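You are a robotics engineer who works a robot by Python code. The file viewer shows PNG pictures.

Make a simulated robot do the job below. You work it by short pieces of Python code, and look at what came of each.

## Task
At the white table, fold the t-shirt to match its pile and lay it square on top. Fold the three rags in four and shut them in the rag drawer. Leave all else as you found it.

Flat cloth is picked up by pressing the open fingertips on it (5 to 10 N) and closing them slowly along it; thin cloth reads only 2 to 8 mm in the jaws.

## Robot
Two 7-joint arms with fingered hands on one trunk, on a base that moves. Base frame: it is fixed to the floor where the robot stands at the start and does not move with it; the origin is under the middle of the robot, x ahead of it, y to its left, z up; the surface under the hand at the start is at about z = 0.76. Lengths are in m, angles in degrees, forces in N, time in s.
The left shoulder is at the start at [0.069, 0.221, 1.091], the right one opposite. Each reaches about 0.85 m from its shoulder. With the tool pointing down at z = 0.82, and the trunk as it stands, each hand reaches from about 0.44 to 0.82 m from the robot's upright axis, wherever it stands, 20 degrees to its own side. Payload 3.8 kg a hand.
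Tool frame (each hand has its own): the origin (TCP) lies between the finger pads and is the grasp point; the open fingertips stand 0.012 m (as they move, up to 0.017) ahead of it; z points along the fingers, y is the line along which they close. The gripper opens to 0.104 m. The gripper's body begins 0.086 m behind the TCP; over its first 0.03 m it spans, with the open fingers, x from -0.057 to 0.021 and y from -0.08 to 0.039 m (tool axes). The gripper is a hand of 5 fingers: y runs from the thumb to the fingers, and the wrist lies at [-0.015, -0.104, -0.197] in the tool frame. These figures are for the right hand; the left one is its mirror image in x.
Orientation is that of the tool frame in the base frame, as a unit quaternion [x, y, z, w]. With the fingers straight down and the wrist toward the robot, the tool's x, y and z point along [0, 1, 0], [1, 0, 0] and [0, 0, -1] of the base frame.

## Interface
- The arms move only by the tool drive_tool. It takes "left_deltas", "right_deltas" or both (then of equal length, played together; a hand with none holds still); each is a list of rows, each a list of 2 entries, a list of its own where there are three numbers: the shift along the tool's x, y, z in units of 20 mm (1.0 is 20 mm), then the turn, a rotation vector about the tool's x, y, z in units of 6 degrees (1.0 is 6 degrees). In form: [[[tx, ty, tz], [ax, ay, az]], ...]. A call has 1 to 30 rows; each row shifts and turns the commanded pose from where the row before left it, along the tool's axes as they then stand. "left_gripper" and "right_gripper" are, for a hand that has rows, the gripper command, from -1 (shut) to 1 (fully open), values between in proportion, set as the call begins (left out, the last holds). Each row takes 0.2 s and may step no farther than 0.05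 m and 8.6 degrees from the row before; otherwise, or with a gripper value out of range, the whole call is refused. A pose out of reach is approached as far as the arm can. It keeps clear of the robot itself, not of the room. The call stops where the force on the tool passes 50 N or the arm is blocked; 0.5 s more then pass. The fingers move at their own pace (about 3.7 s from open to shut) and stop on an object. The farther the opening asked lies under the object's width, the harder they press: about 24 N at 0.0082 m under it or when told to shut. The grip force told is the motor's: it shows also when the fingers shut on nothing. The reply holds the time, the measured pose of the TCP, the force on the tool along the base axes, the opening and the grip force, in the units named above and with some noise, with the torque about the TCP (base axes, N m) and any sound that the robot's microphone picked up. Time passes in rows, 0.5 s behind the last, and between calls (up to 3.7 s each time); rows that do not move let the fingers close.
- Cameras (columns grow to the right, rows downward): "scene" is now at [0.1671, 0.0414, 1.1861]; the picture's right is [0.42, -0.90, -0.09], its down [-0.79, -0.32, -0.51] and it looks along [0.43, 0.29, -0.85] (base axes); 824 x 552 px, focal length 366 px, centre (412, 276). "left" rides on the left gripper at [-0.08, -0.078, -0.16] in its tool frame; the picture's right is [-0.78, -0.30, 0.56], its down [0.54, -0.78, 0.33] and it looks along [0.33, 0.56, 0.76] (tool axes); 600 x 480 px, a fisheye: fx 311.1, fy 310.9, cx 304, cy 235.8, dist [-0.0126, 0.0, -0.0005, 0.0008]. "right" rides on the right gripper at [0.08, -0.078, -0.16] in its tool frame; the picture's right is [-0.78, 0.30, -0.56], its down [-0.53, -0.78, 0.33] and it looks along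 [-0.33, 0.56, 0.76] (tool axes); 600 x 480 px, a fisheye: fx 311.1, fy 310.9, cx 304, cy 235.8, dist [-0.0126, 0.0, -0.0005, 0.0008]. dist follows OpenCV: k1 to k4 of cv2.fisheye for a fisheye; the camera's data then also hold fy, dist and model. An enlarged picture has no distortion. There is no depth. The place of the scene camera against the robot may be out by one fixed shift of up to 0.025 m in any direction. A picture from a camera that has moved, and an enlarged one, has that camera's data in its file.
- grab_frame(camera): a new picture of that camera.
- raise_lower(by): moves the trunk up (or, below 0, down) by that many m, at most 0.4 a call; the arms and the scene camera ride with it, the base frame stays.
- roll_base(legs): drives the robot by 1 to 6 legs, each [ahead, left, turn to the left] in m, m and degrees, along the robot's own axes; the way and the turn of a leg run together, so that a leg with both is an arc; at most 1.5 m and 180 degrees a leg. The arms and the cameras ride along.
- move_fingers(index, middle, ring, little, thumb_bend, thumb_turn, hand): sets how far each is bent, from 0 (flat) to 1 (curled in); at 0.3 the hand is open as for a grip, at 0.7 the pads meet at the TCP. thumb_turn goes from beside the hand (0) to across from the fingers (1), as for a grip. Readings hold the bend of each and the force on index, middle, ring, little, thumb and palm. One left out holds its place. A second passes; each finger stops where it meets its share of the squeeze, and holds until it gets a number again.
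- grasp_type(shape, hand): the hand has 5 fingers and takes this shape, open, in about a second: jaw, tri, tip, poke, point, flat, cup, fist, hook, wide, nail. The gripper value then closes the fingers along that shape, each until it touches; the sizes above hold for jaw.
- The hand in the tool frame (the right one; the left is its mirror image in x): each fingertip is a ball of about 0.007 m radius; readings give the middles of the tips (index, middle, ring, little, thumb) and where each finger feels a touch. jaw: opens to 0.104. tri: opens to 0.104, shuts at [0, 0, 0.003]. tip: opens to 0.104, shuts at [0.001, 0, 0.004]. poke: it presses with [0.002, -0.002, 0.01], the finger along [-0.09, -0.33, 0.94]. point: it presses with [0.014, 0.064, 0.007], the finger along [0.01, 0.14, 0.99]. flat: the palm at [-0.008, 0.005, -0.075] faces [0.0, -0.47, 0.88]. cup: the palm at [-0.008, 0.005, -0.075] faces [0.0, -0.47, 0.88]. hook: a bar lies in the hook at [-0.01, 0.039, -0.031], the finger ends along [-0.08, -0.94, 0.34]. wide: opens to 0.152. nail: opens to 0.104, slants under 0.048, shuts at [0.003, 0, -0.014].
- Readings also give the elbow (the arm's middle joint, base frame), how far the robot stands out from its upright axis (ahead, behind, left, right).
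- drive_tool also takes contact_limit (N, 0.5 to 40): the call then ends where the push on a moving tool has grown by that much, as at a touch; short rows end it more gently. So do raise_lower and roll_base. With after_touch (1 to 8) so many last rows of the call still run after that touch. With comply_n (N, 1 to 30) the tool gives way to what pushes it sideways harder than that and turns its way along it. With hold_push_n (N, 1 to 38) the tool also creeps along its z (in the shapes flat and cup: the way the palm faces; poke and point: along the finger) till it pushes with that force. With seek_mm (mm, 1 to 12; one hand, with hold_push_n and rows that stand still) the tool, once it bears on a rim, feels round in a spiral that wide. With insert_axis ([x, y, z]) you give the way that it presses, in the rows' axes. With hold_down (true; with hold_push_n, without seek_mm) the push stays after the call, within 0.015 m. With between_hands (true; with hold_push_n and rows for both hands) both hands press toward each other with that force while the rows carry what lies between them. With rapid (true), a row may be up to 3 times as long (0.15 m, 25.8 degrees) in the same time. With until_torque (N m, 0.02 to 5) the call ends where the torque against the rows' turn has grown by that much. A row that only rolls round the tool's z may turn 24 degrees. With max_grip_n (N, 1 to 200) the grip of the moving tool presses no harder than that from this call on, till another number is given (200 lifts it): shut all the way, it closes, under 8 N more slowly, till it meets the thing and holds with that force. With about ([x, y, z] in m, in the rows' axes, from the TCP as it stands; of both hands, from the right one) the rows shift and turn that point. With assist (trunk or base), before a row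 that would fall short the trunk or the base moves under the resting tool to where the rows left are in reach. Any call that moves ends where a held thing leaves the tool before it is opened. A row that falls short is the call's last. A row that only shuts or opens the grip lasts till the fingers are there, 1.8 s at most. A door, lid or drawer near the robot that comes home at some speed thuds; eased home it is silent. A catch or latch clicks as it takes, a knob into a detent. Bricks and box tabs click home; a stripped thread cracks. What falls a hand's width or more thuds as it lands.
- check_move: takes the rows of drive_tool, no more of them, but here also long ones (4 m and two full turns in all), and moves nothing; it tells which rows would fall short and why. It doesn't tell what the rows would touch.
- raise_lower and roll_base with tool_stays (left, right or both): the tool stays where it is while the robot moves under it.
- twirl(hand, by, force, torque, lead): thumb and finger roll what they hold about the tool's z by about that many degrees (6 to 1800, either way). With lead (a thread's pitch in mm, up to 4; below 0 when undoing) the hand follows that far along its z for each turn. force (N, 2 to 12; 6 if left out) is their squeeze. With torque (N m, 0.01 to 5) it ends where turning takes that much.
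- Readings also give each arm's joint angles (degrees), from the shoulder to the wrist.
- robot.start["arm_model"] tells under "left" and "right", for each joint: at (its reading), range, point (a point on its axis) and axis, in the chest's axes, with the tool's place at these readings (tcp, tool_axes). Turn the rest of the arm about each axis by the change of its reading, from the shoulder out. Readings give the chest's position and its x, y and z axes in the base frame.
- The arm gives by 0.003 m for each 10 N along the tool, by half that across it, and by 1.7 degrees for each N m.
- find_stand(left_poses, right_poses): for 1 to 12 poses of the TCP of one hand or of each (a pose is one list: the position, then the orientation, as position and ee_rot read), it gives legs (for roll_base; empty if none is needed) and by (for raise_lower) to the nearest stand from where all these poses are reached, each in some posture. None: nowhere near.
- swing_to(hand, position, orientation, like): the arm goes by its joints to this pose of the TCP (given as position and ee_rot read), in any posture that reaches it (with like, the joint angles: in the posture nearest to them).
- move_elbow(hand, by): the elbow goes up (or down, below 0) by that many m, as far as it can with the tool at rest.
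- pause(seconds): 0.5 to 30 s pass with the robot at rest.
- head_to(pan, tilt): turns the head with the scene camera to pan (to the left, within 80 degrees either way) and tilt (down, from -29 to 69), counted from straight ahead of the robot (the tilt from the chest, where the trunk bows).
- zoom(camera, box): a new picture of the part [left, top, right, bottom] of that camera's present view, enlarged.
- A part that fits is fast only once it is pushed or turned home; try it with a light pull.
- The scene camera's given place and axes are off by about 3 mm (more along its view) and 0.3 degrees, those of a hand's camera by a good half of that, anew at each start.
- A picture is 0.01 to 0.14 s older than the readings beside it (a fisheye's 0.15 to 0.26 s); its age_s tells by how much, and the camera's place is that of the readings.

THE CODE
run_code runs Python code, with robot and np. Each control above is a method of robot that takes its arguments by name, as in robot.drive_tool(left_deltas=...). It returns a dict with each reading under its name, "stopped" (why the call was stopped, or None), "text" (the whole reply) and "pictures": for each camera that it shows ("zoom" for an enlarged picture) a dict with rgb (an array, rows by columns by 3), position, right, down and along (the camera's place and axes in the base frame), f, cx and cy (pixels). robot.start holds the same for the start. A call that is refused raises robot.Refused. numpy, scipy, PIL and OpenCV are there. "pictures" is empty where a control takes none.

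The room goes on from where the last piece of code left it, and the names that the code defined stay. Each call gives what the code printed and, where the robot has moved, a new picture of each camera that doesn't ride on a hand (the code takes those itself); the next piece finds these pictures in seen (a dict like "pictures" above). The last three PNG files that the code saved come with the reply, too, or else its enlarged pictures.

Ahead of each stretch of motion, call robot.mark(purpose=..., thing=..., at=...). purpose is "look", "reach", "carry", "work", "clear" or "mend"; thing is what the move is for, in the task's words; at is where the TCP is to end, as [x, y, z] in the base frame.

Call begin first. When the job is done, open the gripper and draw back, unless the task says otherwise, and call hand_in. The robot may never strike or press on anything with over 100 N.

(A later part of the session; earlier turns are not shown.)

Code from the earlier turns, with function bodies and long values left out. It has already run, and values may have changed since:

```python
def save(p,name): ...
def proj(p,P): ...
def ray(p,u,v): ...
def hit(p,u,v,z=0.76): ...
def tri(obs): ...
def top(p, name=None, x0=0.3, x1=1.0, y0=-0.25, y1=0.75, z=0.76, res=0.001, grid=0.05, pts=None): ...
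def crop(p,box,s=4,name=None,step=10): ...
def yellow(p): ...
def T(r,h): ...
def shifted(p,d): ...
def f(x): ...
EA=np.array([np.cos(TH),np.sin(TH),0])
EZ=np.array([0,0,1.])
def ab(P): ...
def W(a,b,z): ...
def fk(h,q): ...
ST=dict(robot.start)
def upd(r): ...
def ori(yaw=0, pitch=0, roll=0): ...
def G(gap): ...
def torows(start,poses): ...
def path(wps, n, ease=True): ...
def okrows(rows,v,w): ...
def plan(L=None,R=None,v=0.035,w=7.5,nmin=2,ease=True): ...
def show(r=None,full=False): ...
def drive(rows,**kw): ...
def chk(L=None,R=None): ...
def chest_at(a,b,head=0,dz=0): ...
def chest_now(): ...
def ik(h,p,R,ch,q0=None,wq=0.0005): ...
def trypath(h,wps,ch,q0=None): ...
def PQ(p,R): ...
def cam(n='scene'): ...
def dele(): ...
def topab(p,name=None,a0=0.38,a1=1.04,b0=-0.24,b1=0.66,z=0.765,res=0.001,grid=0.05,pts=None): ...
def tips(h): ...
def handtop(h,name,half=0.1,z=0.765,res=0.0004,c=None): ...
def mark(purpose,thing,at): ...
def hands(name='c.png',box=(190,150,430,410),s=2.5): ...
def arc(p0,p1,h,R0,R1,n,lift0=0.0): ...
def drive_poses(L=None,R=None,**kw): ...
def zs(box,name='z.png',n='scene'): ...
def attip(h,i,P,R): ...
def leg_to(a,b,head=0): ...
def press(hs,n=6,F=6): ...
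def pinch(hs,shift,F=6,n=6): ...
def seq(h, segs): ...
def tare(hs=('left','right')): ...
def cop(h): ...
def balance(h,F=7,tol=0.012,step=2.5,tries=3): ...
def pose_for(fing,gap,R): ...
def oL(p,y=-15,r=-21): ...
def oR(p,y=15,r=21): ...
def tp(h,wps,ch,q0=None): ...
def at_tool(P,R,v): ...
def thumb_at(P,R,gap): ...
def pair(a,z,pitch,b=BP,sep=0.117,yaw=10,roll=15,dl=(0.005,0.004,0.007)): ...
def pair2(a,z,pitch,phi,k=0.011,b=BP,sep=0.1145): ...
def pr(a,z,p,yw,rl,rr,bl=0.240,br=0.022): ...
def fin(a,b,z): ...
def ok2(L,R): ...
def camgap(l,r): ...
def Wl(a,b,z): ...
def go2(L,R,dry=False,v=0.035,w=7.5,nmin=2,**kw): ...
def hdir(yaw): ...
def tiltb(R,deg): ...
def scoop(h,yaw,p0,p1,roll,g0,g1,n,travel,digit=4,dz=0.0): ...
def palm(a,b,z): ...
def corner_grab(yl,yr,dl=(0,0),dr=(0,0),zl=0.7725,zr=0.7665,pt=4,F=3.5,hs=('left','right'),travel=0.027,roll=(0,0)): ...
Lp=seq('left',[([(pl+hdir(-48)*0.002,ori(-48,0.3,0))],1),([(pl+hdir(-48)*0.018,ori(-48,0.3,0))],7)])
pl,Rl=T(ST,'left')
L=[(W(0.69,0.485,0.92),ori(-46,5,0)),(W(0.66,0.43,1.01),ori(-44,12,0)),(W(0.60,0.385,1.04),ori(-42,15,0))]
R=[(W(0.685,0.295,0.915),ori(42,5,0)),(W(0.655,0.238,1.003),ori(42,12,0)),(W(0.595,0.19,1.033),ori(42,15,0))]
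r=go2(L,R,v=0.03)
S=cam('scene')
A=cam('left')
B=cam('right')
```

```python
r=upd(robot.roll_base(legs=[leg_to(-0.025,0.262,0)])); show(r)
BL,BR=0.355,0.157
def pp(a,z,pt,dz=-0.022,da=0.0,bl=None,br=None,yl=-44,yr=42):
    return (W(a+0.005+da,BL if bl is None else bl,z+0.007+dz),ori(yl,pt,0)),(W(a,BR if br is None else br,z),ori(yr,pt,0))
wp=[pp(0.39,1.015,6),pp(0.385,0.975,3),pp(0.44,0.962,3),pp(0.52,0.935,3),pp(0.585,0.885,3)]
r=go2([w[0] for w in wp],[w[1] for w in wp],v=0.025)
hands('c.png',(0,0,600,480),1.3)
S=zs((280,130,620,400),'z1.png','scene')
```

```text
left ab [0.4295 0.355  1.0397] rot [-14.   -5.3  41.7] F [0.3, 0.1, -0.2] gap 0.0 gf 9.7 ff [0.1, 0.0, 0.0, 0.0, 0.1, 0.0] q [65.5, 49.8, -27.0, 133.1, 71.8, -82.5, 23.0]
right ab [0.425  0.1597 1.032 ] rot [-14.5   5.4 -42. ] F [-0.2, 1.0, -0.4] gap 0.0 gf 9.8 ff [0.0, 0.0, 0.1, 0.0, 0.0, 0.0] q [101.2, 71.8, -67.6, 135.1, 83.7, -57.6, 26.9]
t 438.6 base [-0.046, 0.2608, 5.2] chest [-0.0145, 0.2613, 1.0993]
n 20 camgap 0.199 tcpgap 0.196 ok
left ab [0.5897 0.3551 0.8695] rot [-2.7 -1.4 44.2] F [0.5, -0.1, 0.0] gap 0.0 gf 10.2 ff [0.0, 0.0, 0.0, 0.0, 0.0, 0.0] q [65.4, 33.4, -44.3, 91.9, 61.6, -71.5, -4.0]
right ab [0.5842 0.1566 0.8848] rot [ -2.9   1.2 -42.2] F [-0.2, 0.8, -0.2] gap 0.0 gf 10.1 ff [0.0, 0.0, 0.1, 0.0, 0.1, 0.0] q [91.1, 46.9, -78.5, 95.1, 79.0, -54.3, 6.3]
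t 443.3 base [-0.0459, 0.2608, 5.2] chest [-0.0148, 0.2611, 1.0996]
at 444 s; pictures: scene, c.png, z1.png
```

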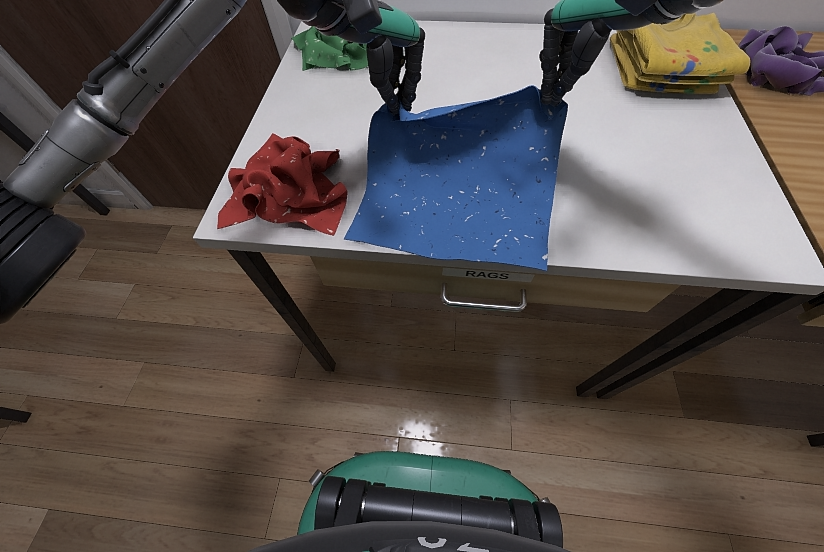

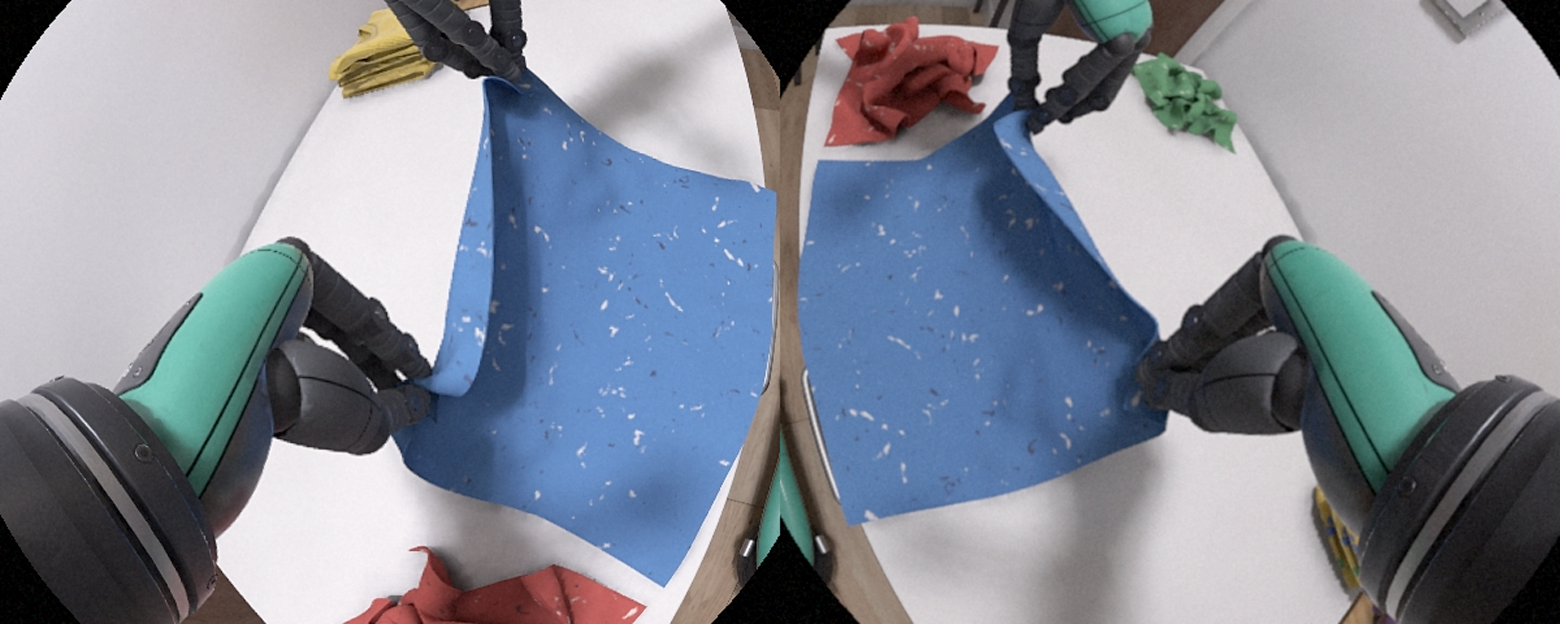

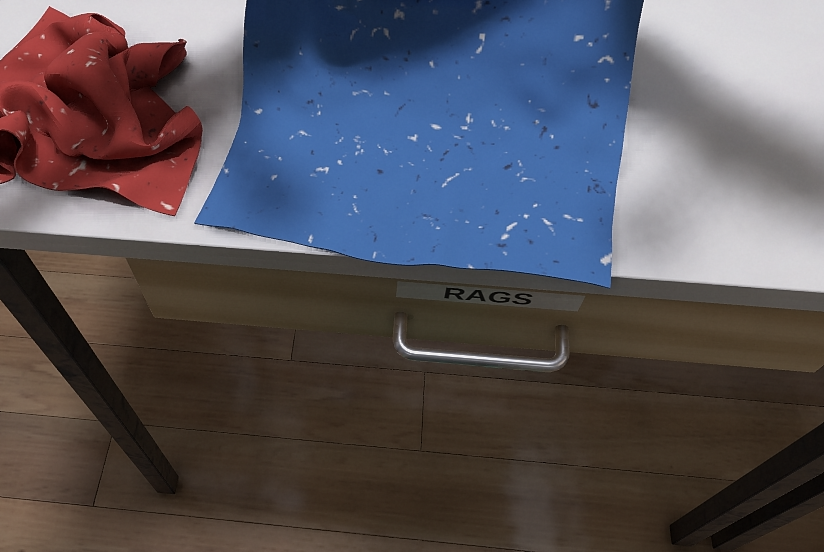

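```python
S=cam('scene')
Z=zs((280,130,620,400),'z1.png','scene')
for u,v in ((195,223),(610,287)): print(np.round(ab(hit(Z,u,v,0.763)),4))
def hita(p,u,v,a):
    w=ray(p,u,v); o=np.asarray(p['position']); return o+w*(a-o@EA)/(w@EA)
D=zs((290,230,720,340),'z2.png','scene')
```

```text
[0.429  0.4173 0.763 ]
[0.4036 0.1423 0.763 ]
at 444 s; pictures: z1.png, z2.png
```

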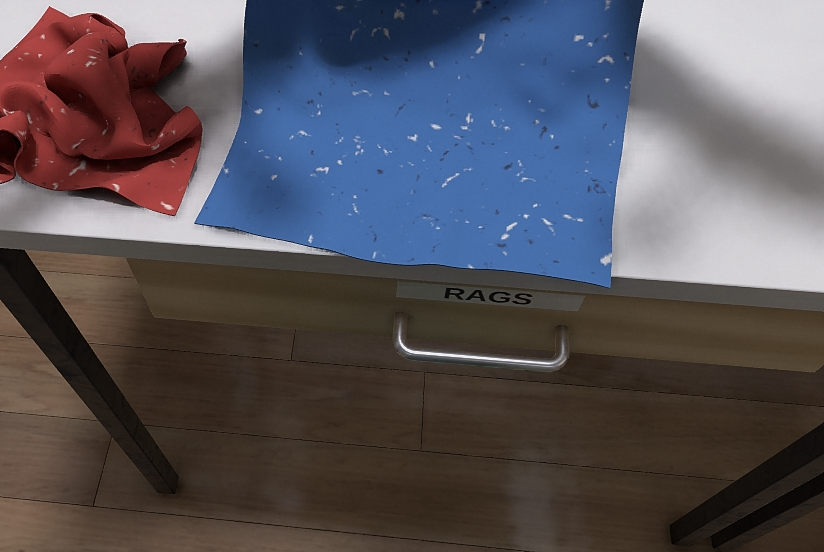

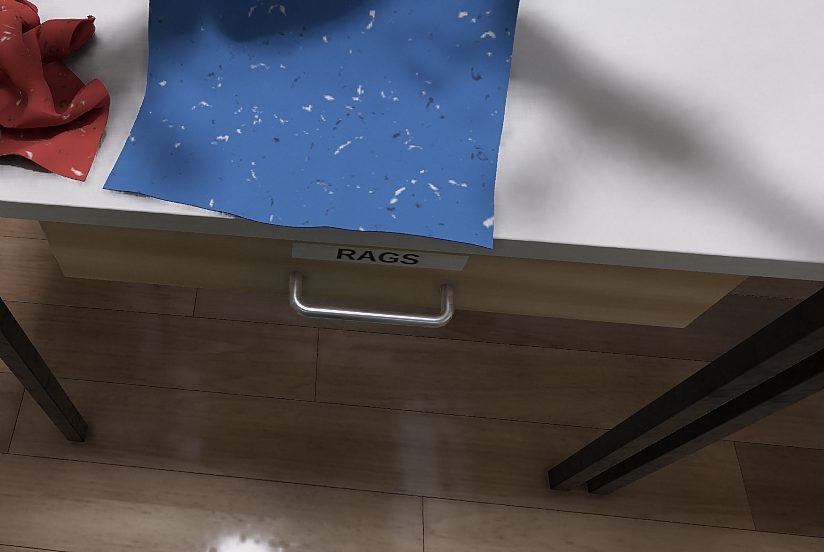

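```python
for a_ in (0.425,0.435):
    print(a_,[np.round(ab(hita(D,u,v,a_)),3).tolist() for u,v in ((65,276),(684,327),(40,222),(747,277),(298,274),(449,287))])
print([np.round(ab(hita(D,u,v,0.391)),3).tolist() for u,v in ((305,311),(437,321))])
```

```text
0.425 [[0.425, 0.477, 0.627], [0.425, -0.056, 0.63], [0.425, 0.476, 0.716], [0.425, -0.055, 0.717], [0.425, 0.27, 0.666], [0.425, 0.147, 0.665]]
0.435 [[0.435, 0.484, 0.608], [0.435, -0.068, 0.611], [0.435, 0.483, 0.7], [0.435, -0.067, 0.701], [0.435, 0.27, 0.648], [0.435, 0.142, 0.647]]
[[0.391, 0.262, 0.667], [0.391, 0.159, 0.67]]
at 444 s; pictures: none, as the robot has not moved
```

```python
BL,BR=0.347,0.149
wp=[pp(0.622,0.872,3,dz=-0.018,da=-0.02)]
r=go2([w[0] for w in wp],[w[1] for w in wp],v=0.02)
Z=zs((280,130,620,400),'z1.png','scene')
topab(Z,'t1.png',0.38,0.66,0.10,0.46,0.763,0.0004,0.02)
```

```text
n 3 camgap 0.200 tcpgap 0.199 ok
left ab [0.6067 0.347  0.8614] rot [-3.2 -1.1 43.7] F [-0.1, -0.1, -0.3] gap 0.0 gf 10.2 ff [0.1, 0.0, 0.0, 0.0, 0.0, 0.0] q [66.5, 30.5, -45.3, 87.2, 60.1, -69.8, -5.3]
right ab [0.6215 0.1498 0.8725] rot [ -2.9   1.2 -41.8] F [-0.3, 0.6, -0.6] gap 0.0 gf 10.3 ff [0.1, 0.0, 0.0, 0.0, 0.0, 0.0] q [90.1, 41.9, -77.7, 84.3, 81.3, -53.3, -0.6]
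t 444.7 base [-0.046, 0.2608, 5.2] chest [-0.015, 0.2611, 1.0996]
at 445 s; pictures: scene, z1.png, t1.png
```

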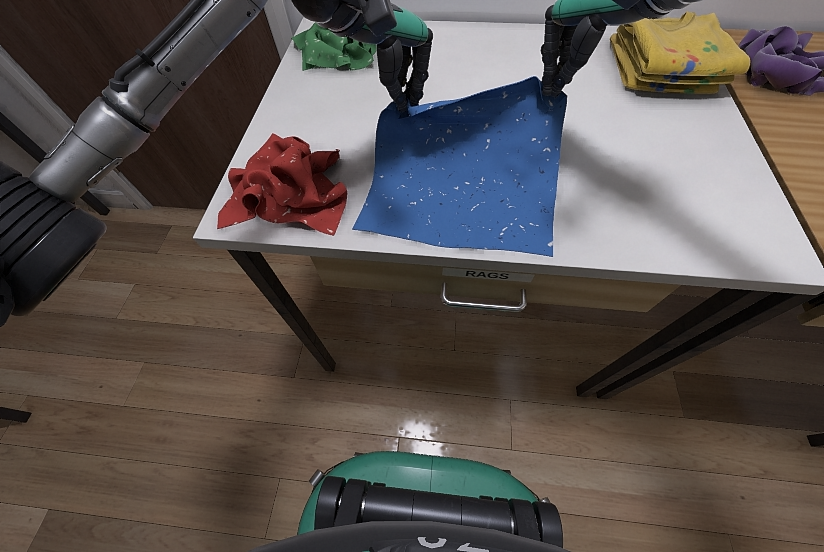

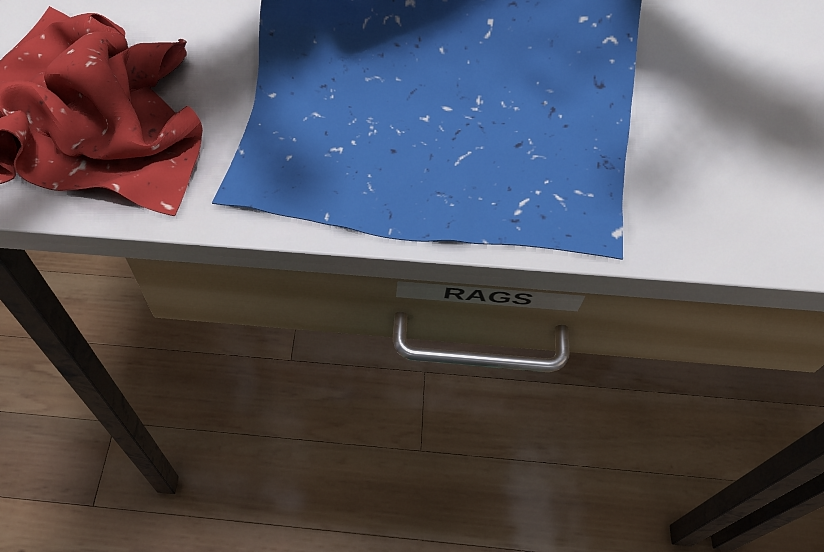

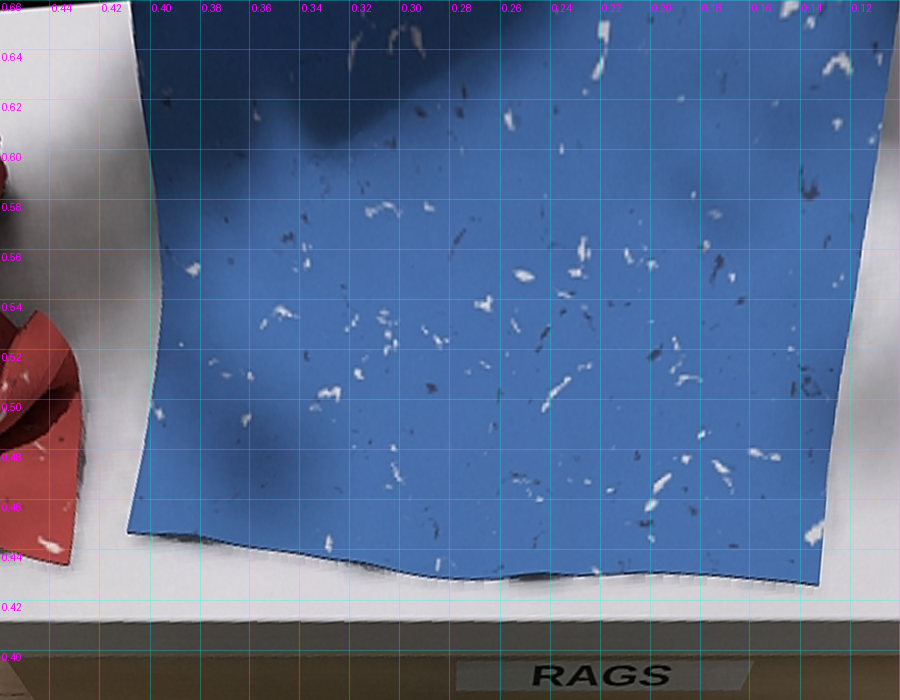

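```python
L=[(W(0.575,0.354,0.853),ori(-45,3,0)),(W(0.535,0.359,0.832),ori(-46,3,0)),(W(0.508,0.362,0.806),ori(-47,3,0))]
R=[(W(0.565,0.152,0.862),ori(42,3,0)),(W(0.505,0.156,0.835),ori(41,3,0)),(W(0.47,0.159,0.80),ori(40,3,0))]
r=go2(L,R,v=0.022)
Z=zs((300,130,600,330),'z1.png','scene')
topab(Z,'t1.png',0.38,0.66,0.08,0.46,0.764,0.0004,0.02,[ab(t) for h in ('left','right') for t in tips(h)])
hands('c.png',(60,60,540,470),1.6)
```

```text
n 10 camgap 0.200 tcpgap 0.199 ok
left ab [0.5084 0.3627 0.8065] rot [-2.7 -1.2 47.1] F [0.6, -0.3, -0.3] gap 0.0 gf 9.9 ff [0.0, 0.0, 0.1, 0.0, 0.0, 0.0] q [51.1, 44.8, -44.9, 109.6, 59.4, -64.3, -0.3]
right ab [0.4704 0.1585 0.8001] rot [ -2.9   1.  -40.1] F [-0.2, 0.6, -0.3] gap 0.0 gf 9.3 ff [0.0, 0.0, 0.0, 0.0, 0.1, 0.0] q [81.2, 60.0, -85.0, 120.5, 56.3, -47.5, 29.0]
t 447.7 base [-0.0459, 0.2608, 5.2] chest [-0.015, 0.2611, 1.0995]
at 448 s; pictures: scene, z1.png, t1.png, c.png
```

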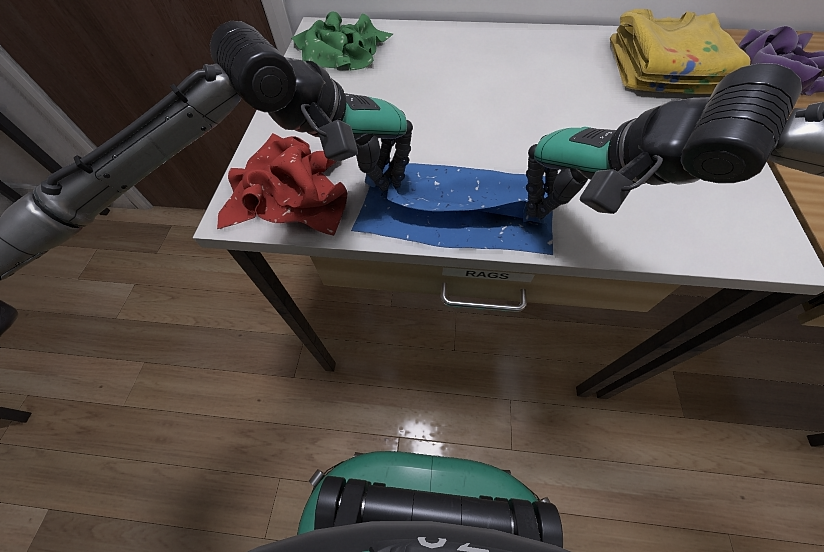

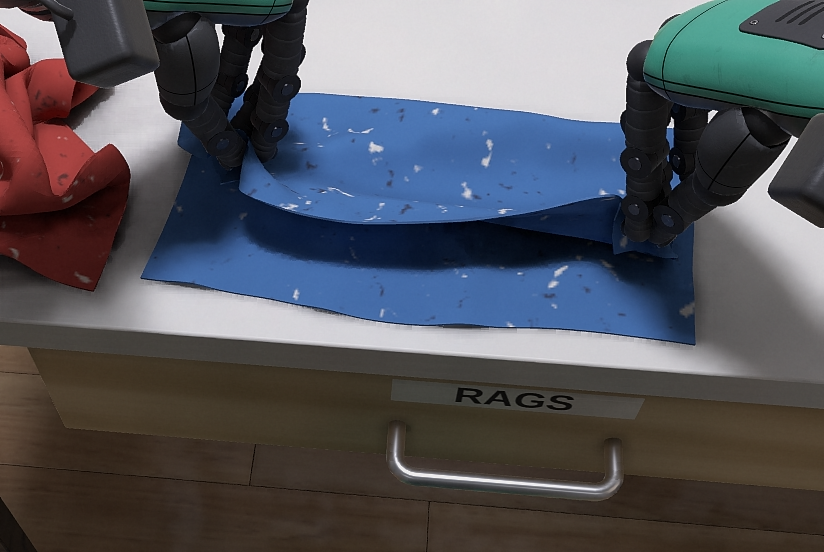

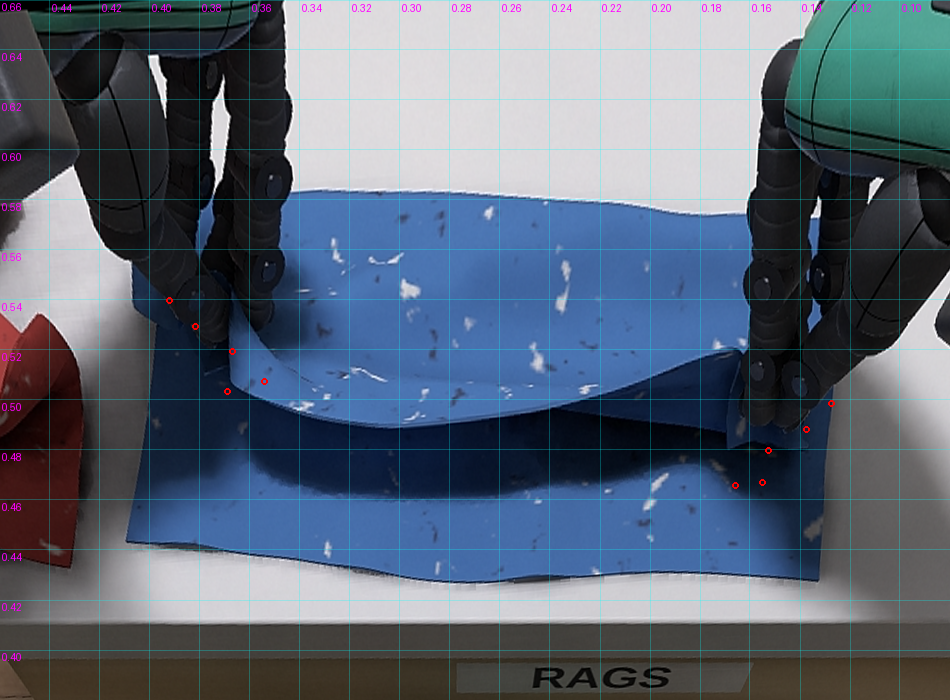

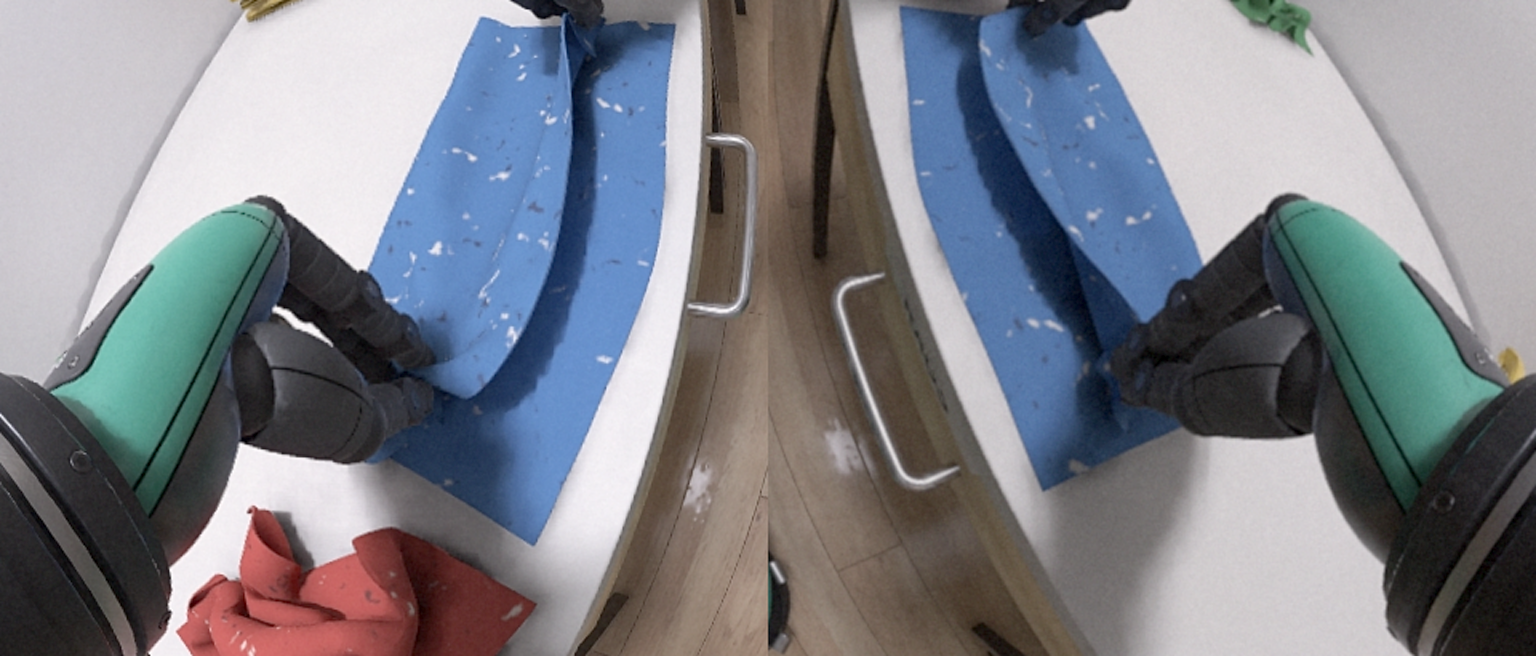

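```python
r=go2([(W(0.496,0.365,0.796),ori(-47,3,0))],[(W(0.459,0.158,0.790),ori(40,3,0))],nmin=2)
pl,Rl=T(ST,'left'); pr_,Rr=T(ST,'right')
mark('clear','blue rag',pr_+EZ*0.06)
Lp=seq('left',[([(pl-hdir(-47)*0.019-EZ*0.002,Rl)],7),([(pl-hdir(-47)*0.035+EZ*0.012,Rl)],2),([(pl-hdir(-47)*0.02+EZ*0.065,Rl)],3)])
Rp=seq('right',[([(pr_-hdir(40)*0.016-EZ*0.002,Rr)],7),([(pr_-hdir(40)*0.03+EZ*0.012,Rr)],2),([(pr_-hdir(40)*0.01+EZ*0.065,Rr)],3)])
t=ok2(Lp,Rp); print(t[:200])
if 'every row' in t:
    r=drive_poses(Lp,Rp,left_gripper=G(0.04),right_gripper=G(0.04)); show(r)
Z=zs((300,130,600,330),'z1.png','scene')
topab(Z,'t1.png',0.38,0.66,0.08,0.46,0.767,0.0004,0.02)
hands('c.png',(60,60,540,470),1.6)
```

```text
n 2 camgap 0.212 tcpgap 0.209 ok
left ab [0.4955 0.3655 0.7958] rot [-2.8 -1.1 47.1] F [0.3, -0.4, 0.1] gap 0.0 gf 10.2 ff [0.0, 0.0, 0.0, 0.0, 0.1, 0.0] q [48.6, 46.6, -44.8, 112.0, 58.4, -62.7, 0.5]
right ab [0.4587 0.1576 0.7898] rot [ -2.9   1.  -39.9] F [0.1, 0.8, -0.6] gap 0.0 gf 9.8 ff [0.0, 0.0, 0.1, 0.1, 0.0, 0.1] q [79.5, 61.1, -85.5, 122.4, 53.4, -46.8, 30.8]
t 448.4 base [-0.0459, 0.2608, 5.2] chest [-0.015, 0.2611, 1.0995]
every row is in reach
left fingertips at the last pose, as now bent (base frame): [[0.447, 0.412, 0.856], [0.457, 0.425, 0.858], [0.466, 0.441, 0.86], [0.476, 0.452, 0.873], [0.442, 0.426, 0.858]]
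rig
left ab [0.4822 0.3799 0.8614] rot [-2.7 -1.2 47.1] F [0.7, -0.5, -0.2] gap 0.0403 gf 0.1 ff [0.1, 0.1, 0.0, 0.0, 0.0, 0.1] q [52.6, 50.5, -40.1, 118.1, 65.0, -69.7, 3.0]
right ab [0.4512 0.1515 0.8547] rot [ -2.9   1.  -40.1] F [-0.3, 0.5, -0.4] gap 0.0378 gf 0.2 ff [0.0, 0.1, 0.0, 0.0, 0.0, 0.0] q [84.7, 64.5, -80.0, 127.3, 63.1, -53.5, 28.1]
t 451.4 base [-0.0459, 0.2608, 5.2] chest [-0.015, 0.2611, 1.0995]
at 451 s; pictures: scene, z1.png, t1.png, c.png
```

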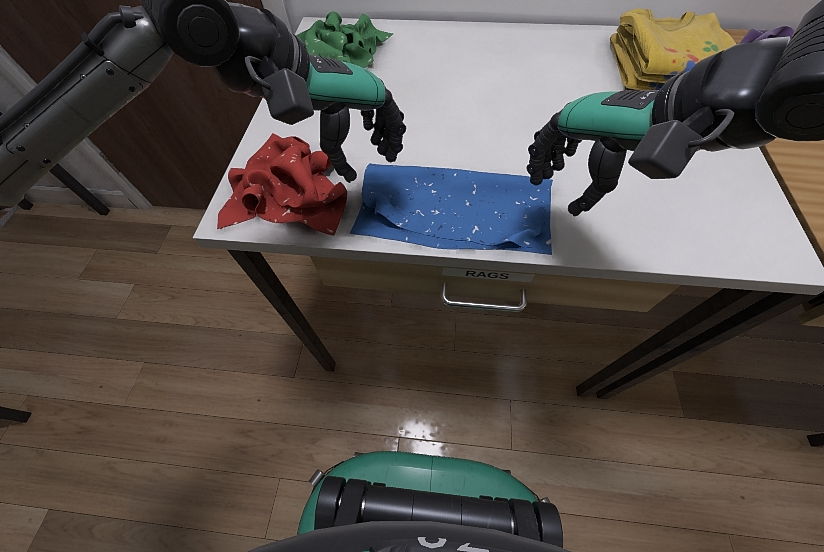

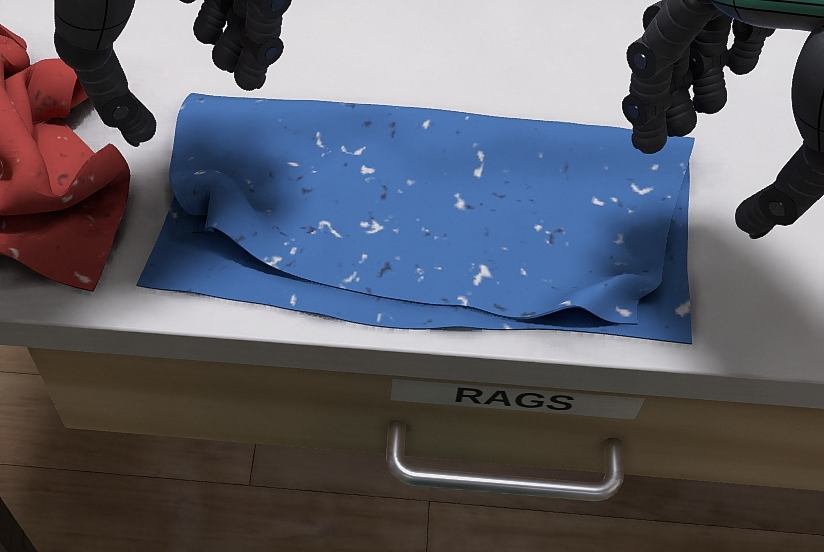

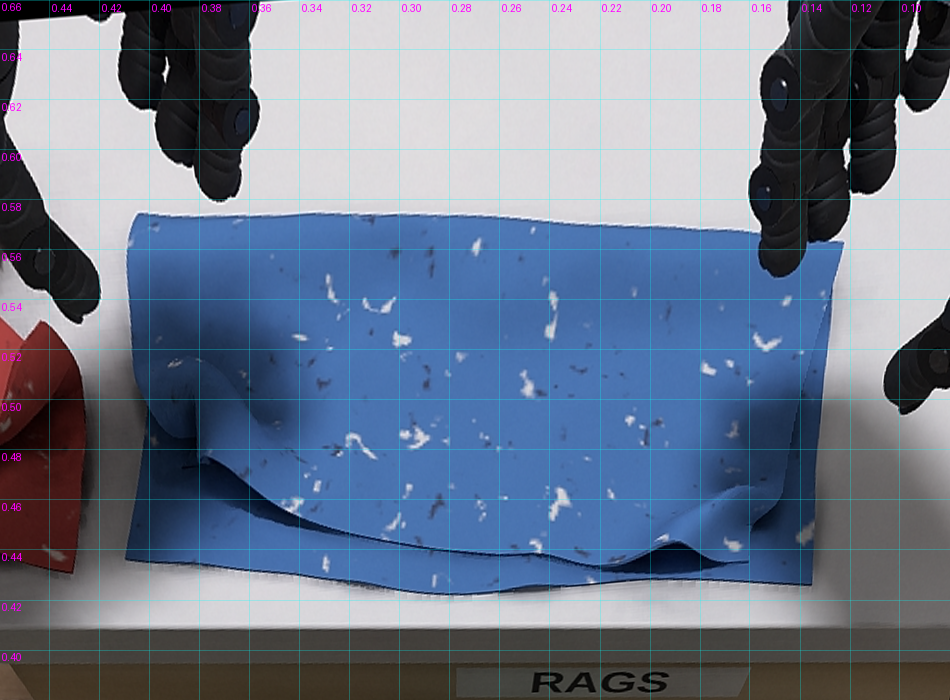

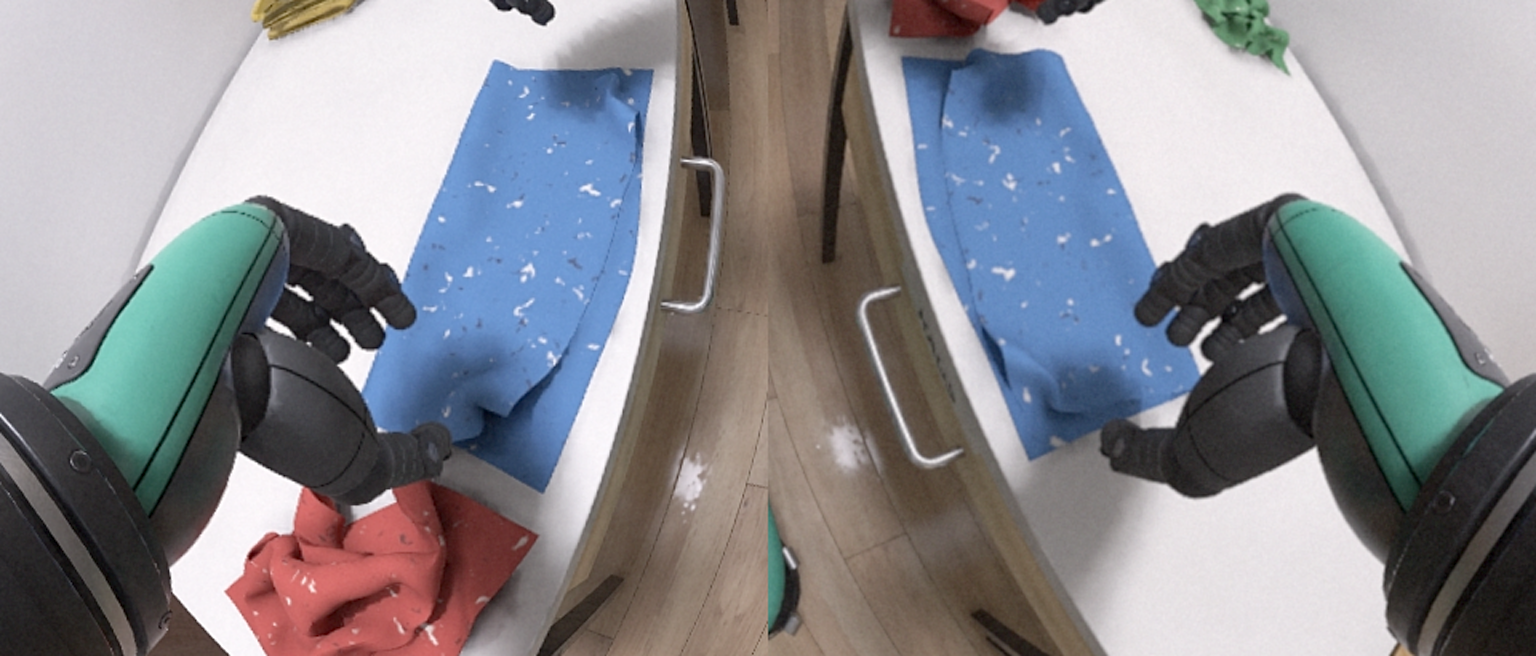

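```python
A=zs((290,270,430,390),'z1.png','left')
B=zs((200,260,330,370),'z2.png','right')
C=zs((345,175,425,245),'z3.png','scene')
```

```text
at 451 s; pictures: z1.png, z2.png, z3.png
```

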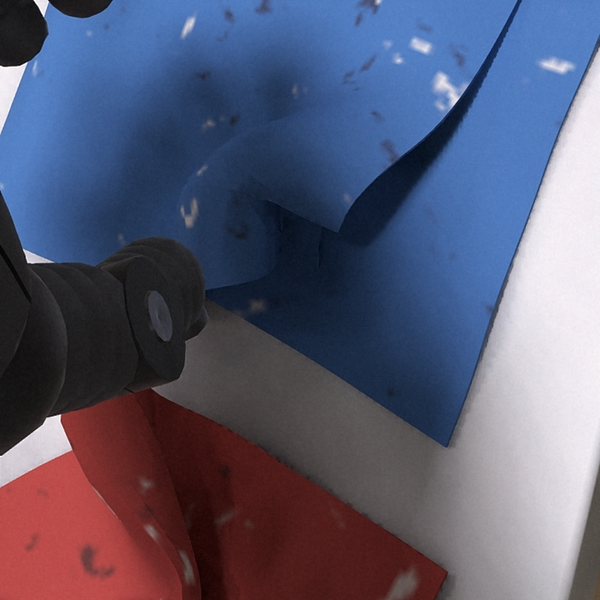

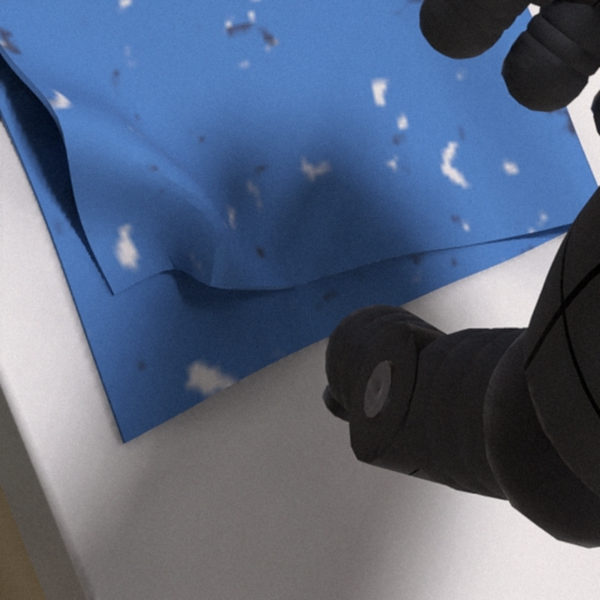

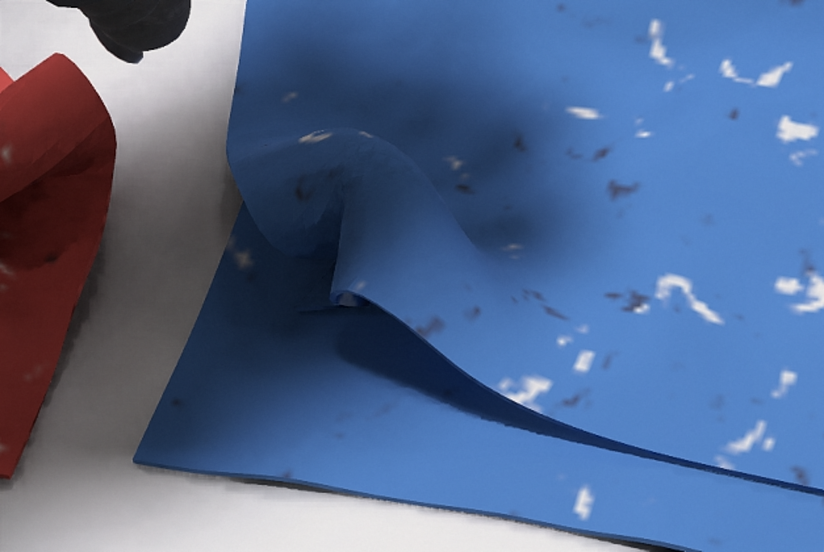

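```python
print(np.round(ab(hit(A,320,268,0.772)),4),np.round(ab(hit(A,448,446,0.770)),4), np.round(ab(tri([(A,337,233),(C,333,295)])[0]),4),np.round(ab(hit(C,297,311,0.765)),4))
print(np.round(ab(hit(B,113,294,0.766)),4),np.round(ab(hit(B,125,442,0.764)),4))
handtop('left','h1.png',0.06,0.772,0.0002,c=(0.475,0.385)); handtop('right','h2.png',0.06,0.766,0.0002,c=(0.455,0.165))
```

```text
[0.4761 0.39   0.772 ] [0.4415 0.4136 0.77  ] [0.4777 0.3812 0.7653] [0.474 0.387 0.765]
[0.4339 0.1584 0.766 ] [0.4262 0.133  0.764 ]
at 451 s; pictures: h1.png, h2.png
```

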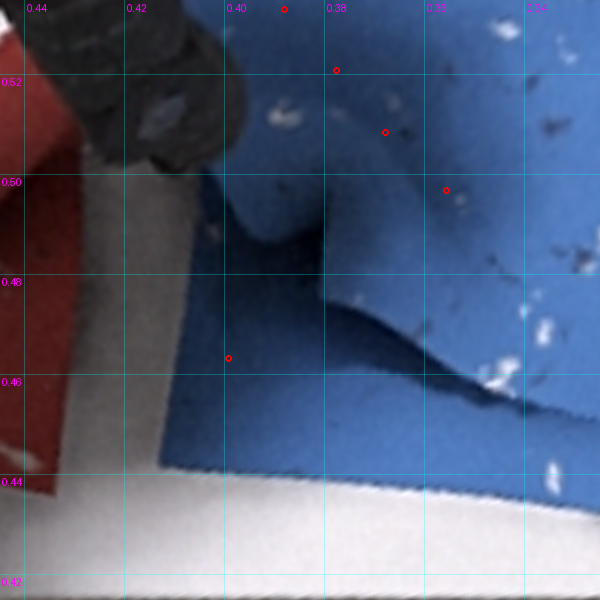

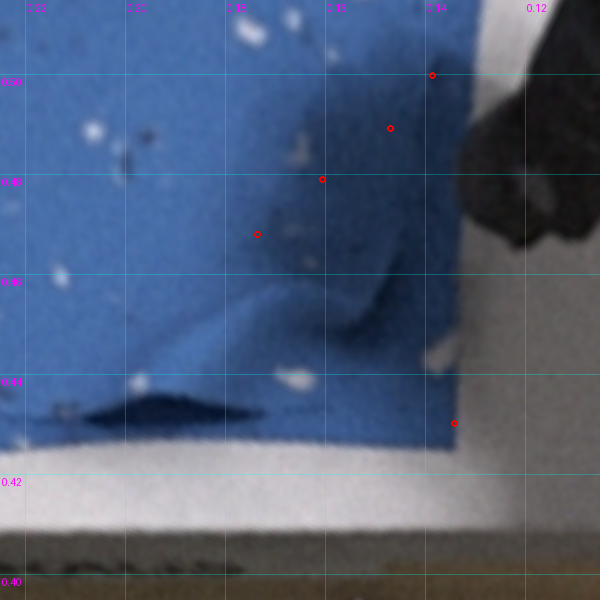

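```python
mark('work','blue rag',W(0.45,0.185,0.773))
gl=thumb_at(W(0.480,0.386,0.777),ori(-34,0.5,0),0.03); gr=thumb_at(W(0.441,0.164,0.770),ori(62,0.5,0),0.038)
Lp=seq('left',[([(gl[0]+EZ*0.025,gl[1])],4),([gl],3)]); Rp=seq('right',[([(gr[0]+EZ*0.025,gr[1])],4),([gr],3)])
t=ok2(Lp,Rp); print(t[:100],camgap(gl,gr))
r=drive_poses(Lp,Rp,left_gripper=G(0.03)); tare()
r=press(['left','right'],3,2.5); show(r); print(cop('left'),cop('right'))
pl,Rl=T(ST,'left'); pr_,Rr=T(ST,'right')
Lp=seq('left',[([(pl-hdir(-34)*0.02,Rl)],7)]); Rp=seq('right',[([(pr_-hdir(62)*0.014,Rr)],5),([(pr_-hdir(62)*0.014,Rr)],2)])
r=drive_poses(Lp,Rp,left_gripper=G(0.07),right_gripper=G(0.066),hold_push_n=2.5); show(r); print(cop('left'),cop('right'))
hands('c0.png',(140,180,440,440),2.5)
pl,Rl=T(ST,'left'); pr_,Rr=T(ST,'right')
mark('clear','blue rag',pr_+EZ*0.06)
r=go2([(pl+EZ*0.07,Rl)],[(pr_+EZ*0.07,Rr)],nmin=3)
Z=zs((300,130,600,330),'z1.png','scene')
topab(Z,'t1.png',0.38,0.66,0.08,0.46,0.767,0.0004,0.02)
```

```text
every row is in reach
left fingertips at the last pose, as now bent (base frame): [[0.484, 0.397, 0. (np.float64(0.20201319786961164), np.float64(0.19739574309548594))
left ab [0.498  0.3737 0.7771] rot [-0.7 -0.2 34.1] F [0.4, 0.5, 4.3] gap 0.0296 gf 0.1 ff [0.0, 0.1, 0.0, 0.0, 0.0, 0.0] q [46.8, 45.4, -46.2, 113.0, 46.4, -65.5, 16.5]
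right ab [0.4533 0.1871 0.7719] rot [ -0.4   0.3 -61.8] F [0.5, -0.3, 3.6] gap 0.0391 gf 0.0 ff [0.0, 0.1, 0.1, 0.1, 0.0, 0.1] q [80.5, 54.2, -86.6, 113.1, 74.8, -44.8, -2.8]
t 455.4 base [-0.0459, 0.2608, 5.2] chest [-0.0153, 0.2609, 1.0994]
[-0.0114  0.0095  3.8036] [ 0.0109 -0.0148  3.6036]
left ab [0.4819 0.3845 0.777 ] rot [-0.9 -0.1 34.1] F [1.3, -0.8, 3.3] gap 0.068 gf 0.0 ff [0.0, 0.0, 0.1, 0.1, 0.0, 0.0] q [44.0, 49.3, -44.9, 117.2, 46.7, -64.2, 17.5]
right ab [0.4461 0.1737 0.7713] rot [ -0.4   0.3 -61.8] F [-0.1, 0.2, 0.0] gap 0.0697 gf 0.0 ff [0.1, 0.1, 0.0, 0.1, 0.1, 0.1] q [80.0, 57.2, -86.4, 115.0, 75.5, -44.3, -4.1]
t 457.3 base [-0.0459, 0.2608, 5.2] chest [-0.0147, 0.2607, 1.0992]
[0.0109 0.0353 2.7837] [1.57278e+01 3.64749e+01 8.00000e-04]
n 3 camgap 0.224 tcpgap 0.214 ok
left ab [0.4814 0.3846 0.8443] rot [-0.5 -0.2 34.1] F [0.3, -0.2, 0.0] gap 0.0692 gf 0.1 ff [0.0, 0.0, 0.0, 0.0, 0.0, 0.1] q [50.6, 49.2, -41.2, 120.6, 53.2, -73.6, 18.7]
right ab [0.4462 0.1747 0.841 ] rot [ -0.4   0.3 -61.8] F [-0.1, 0.1, -0.5] gap 0.0674 gf 0.0 ff [0.1, 0.0, 0.0, 0.0, 0.0, 0.0] q [85.3, 58.9, -81.0, 118.9, 81.9, -52.1, -2.8]
t 458.4 base [-0.046, 0.2608, 5.2] chest [-0.0146, 0.261, 1.0992]
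at 458 s; pictures: scene, c0.png, z1.png, t1.png
```

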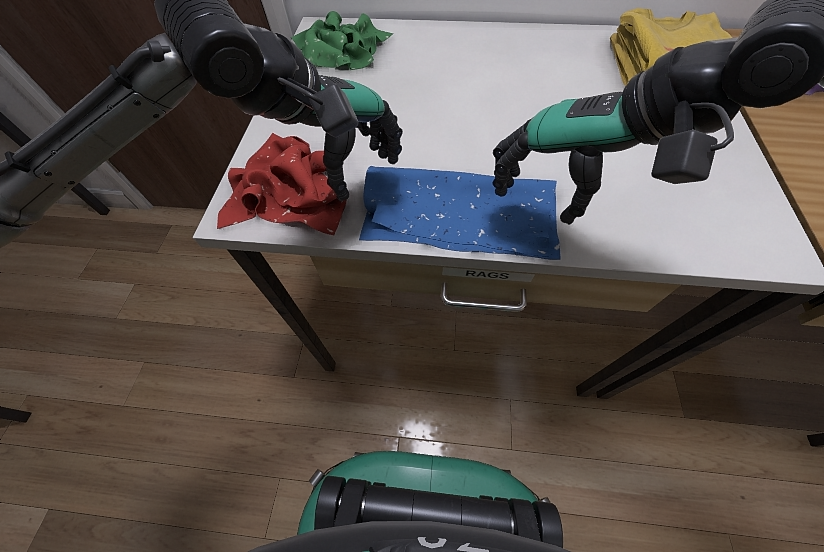

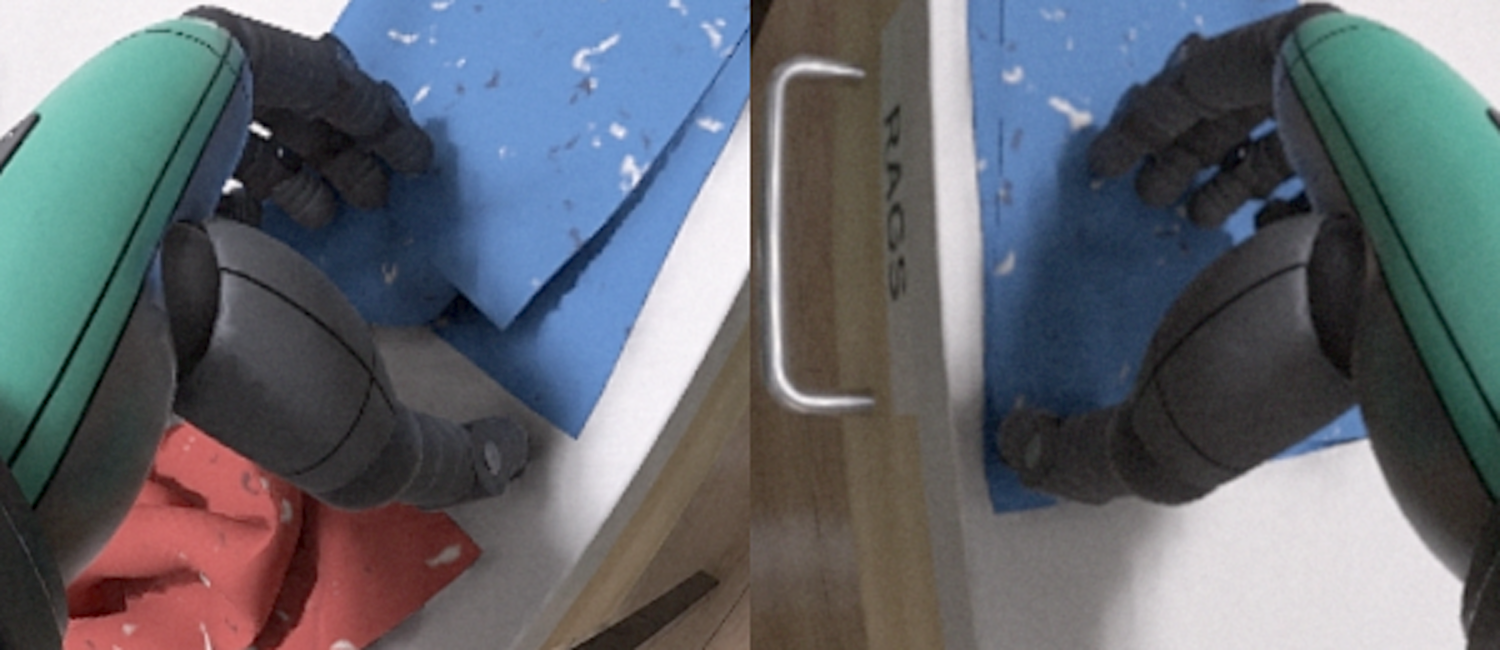

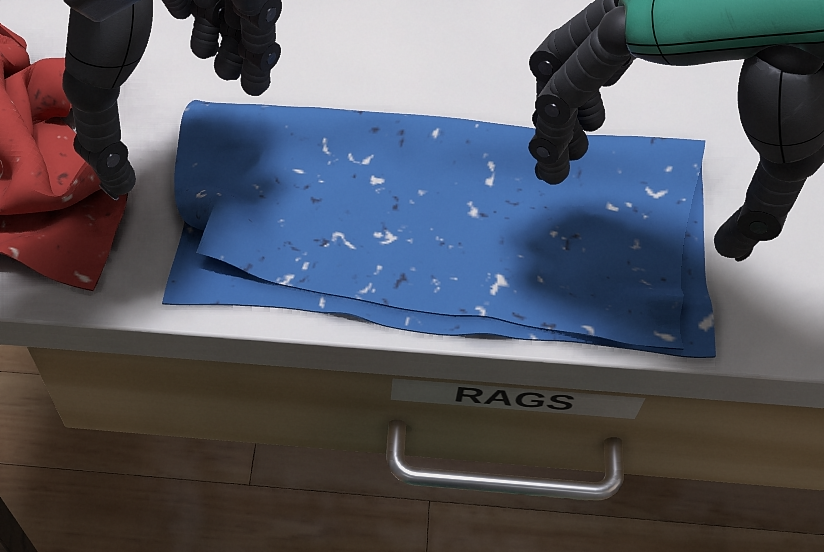

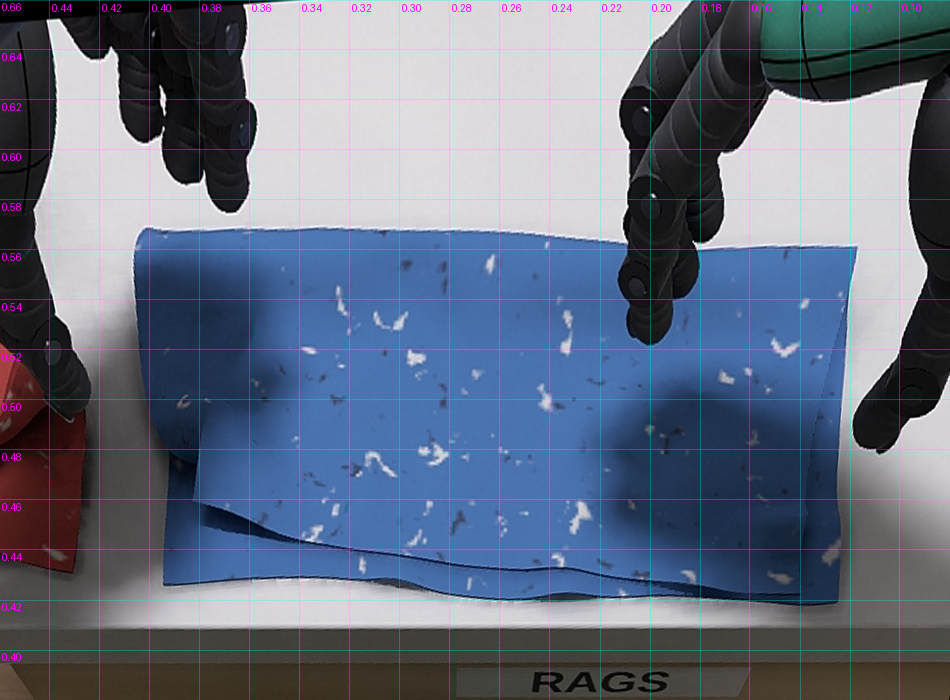

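```python
A=zs((300,290,410,390),'z1.png','left')
B=cam('right'); uv=proj(B,W(0.46,0.375,0.77)); print(uv)
B=zs((int(uv[0])-45,max(0,int(uv[1])-40),int(uv[0])+45,max(0,int(uv[1])-40)+80),'z2.png','right')
C=zs((350,195,430,250),'z3.png','scene')
```

```text
[253.27161082 121.31374476]
at 458 s; pictures: z1.png, z2.png, z3.png
```

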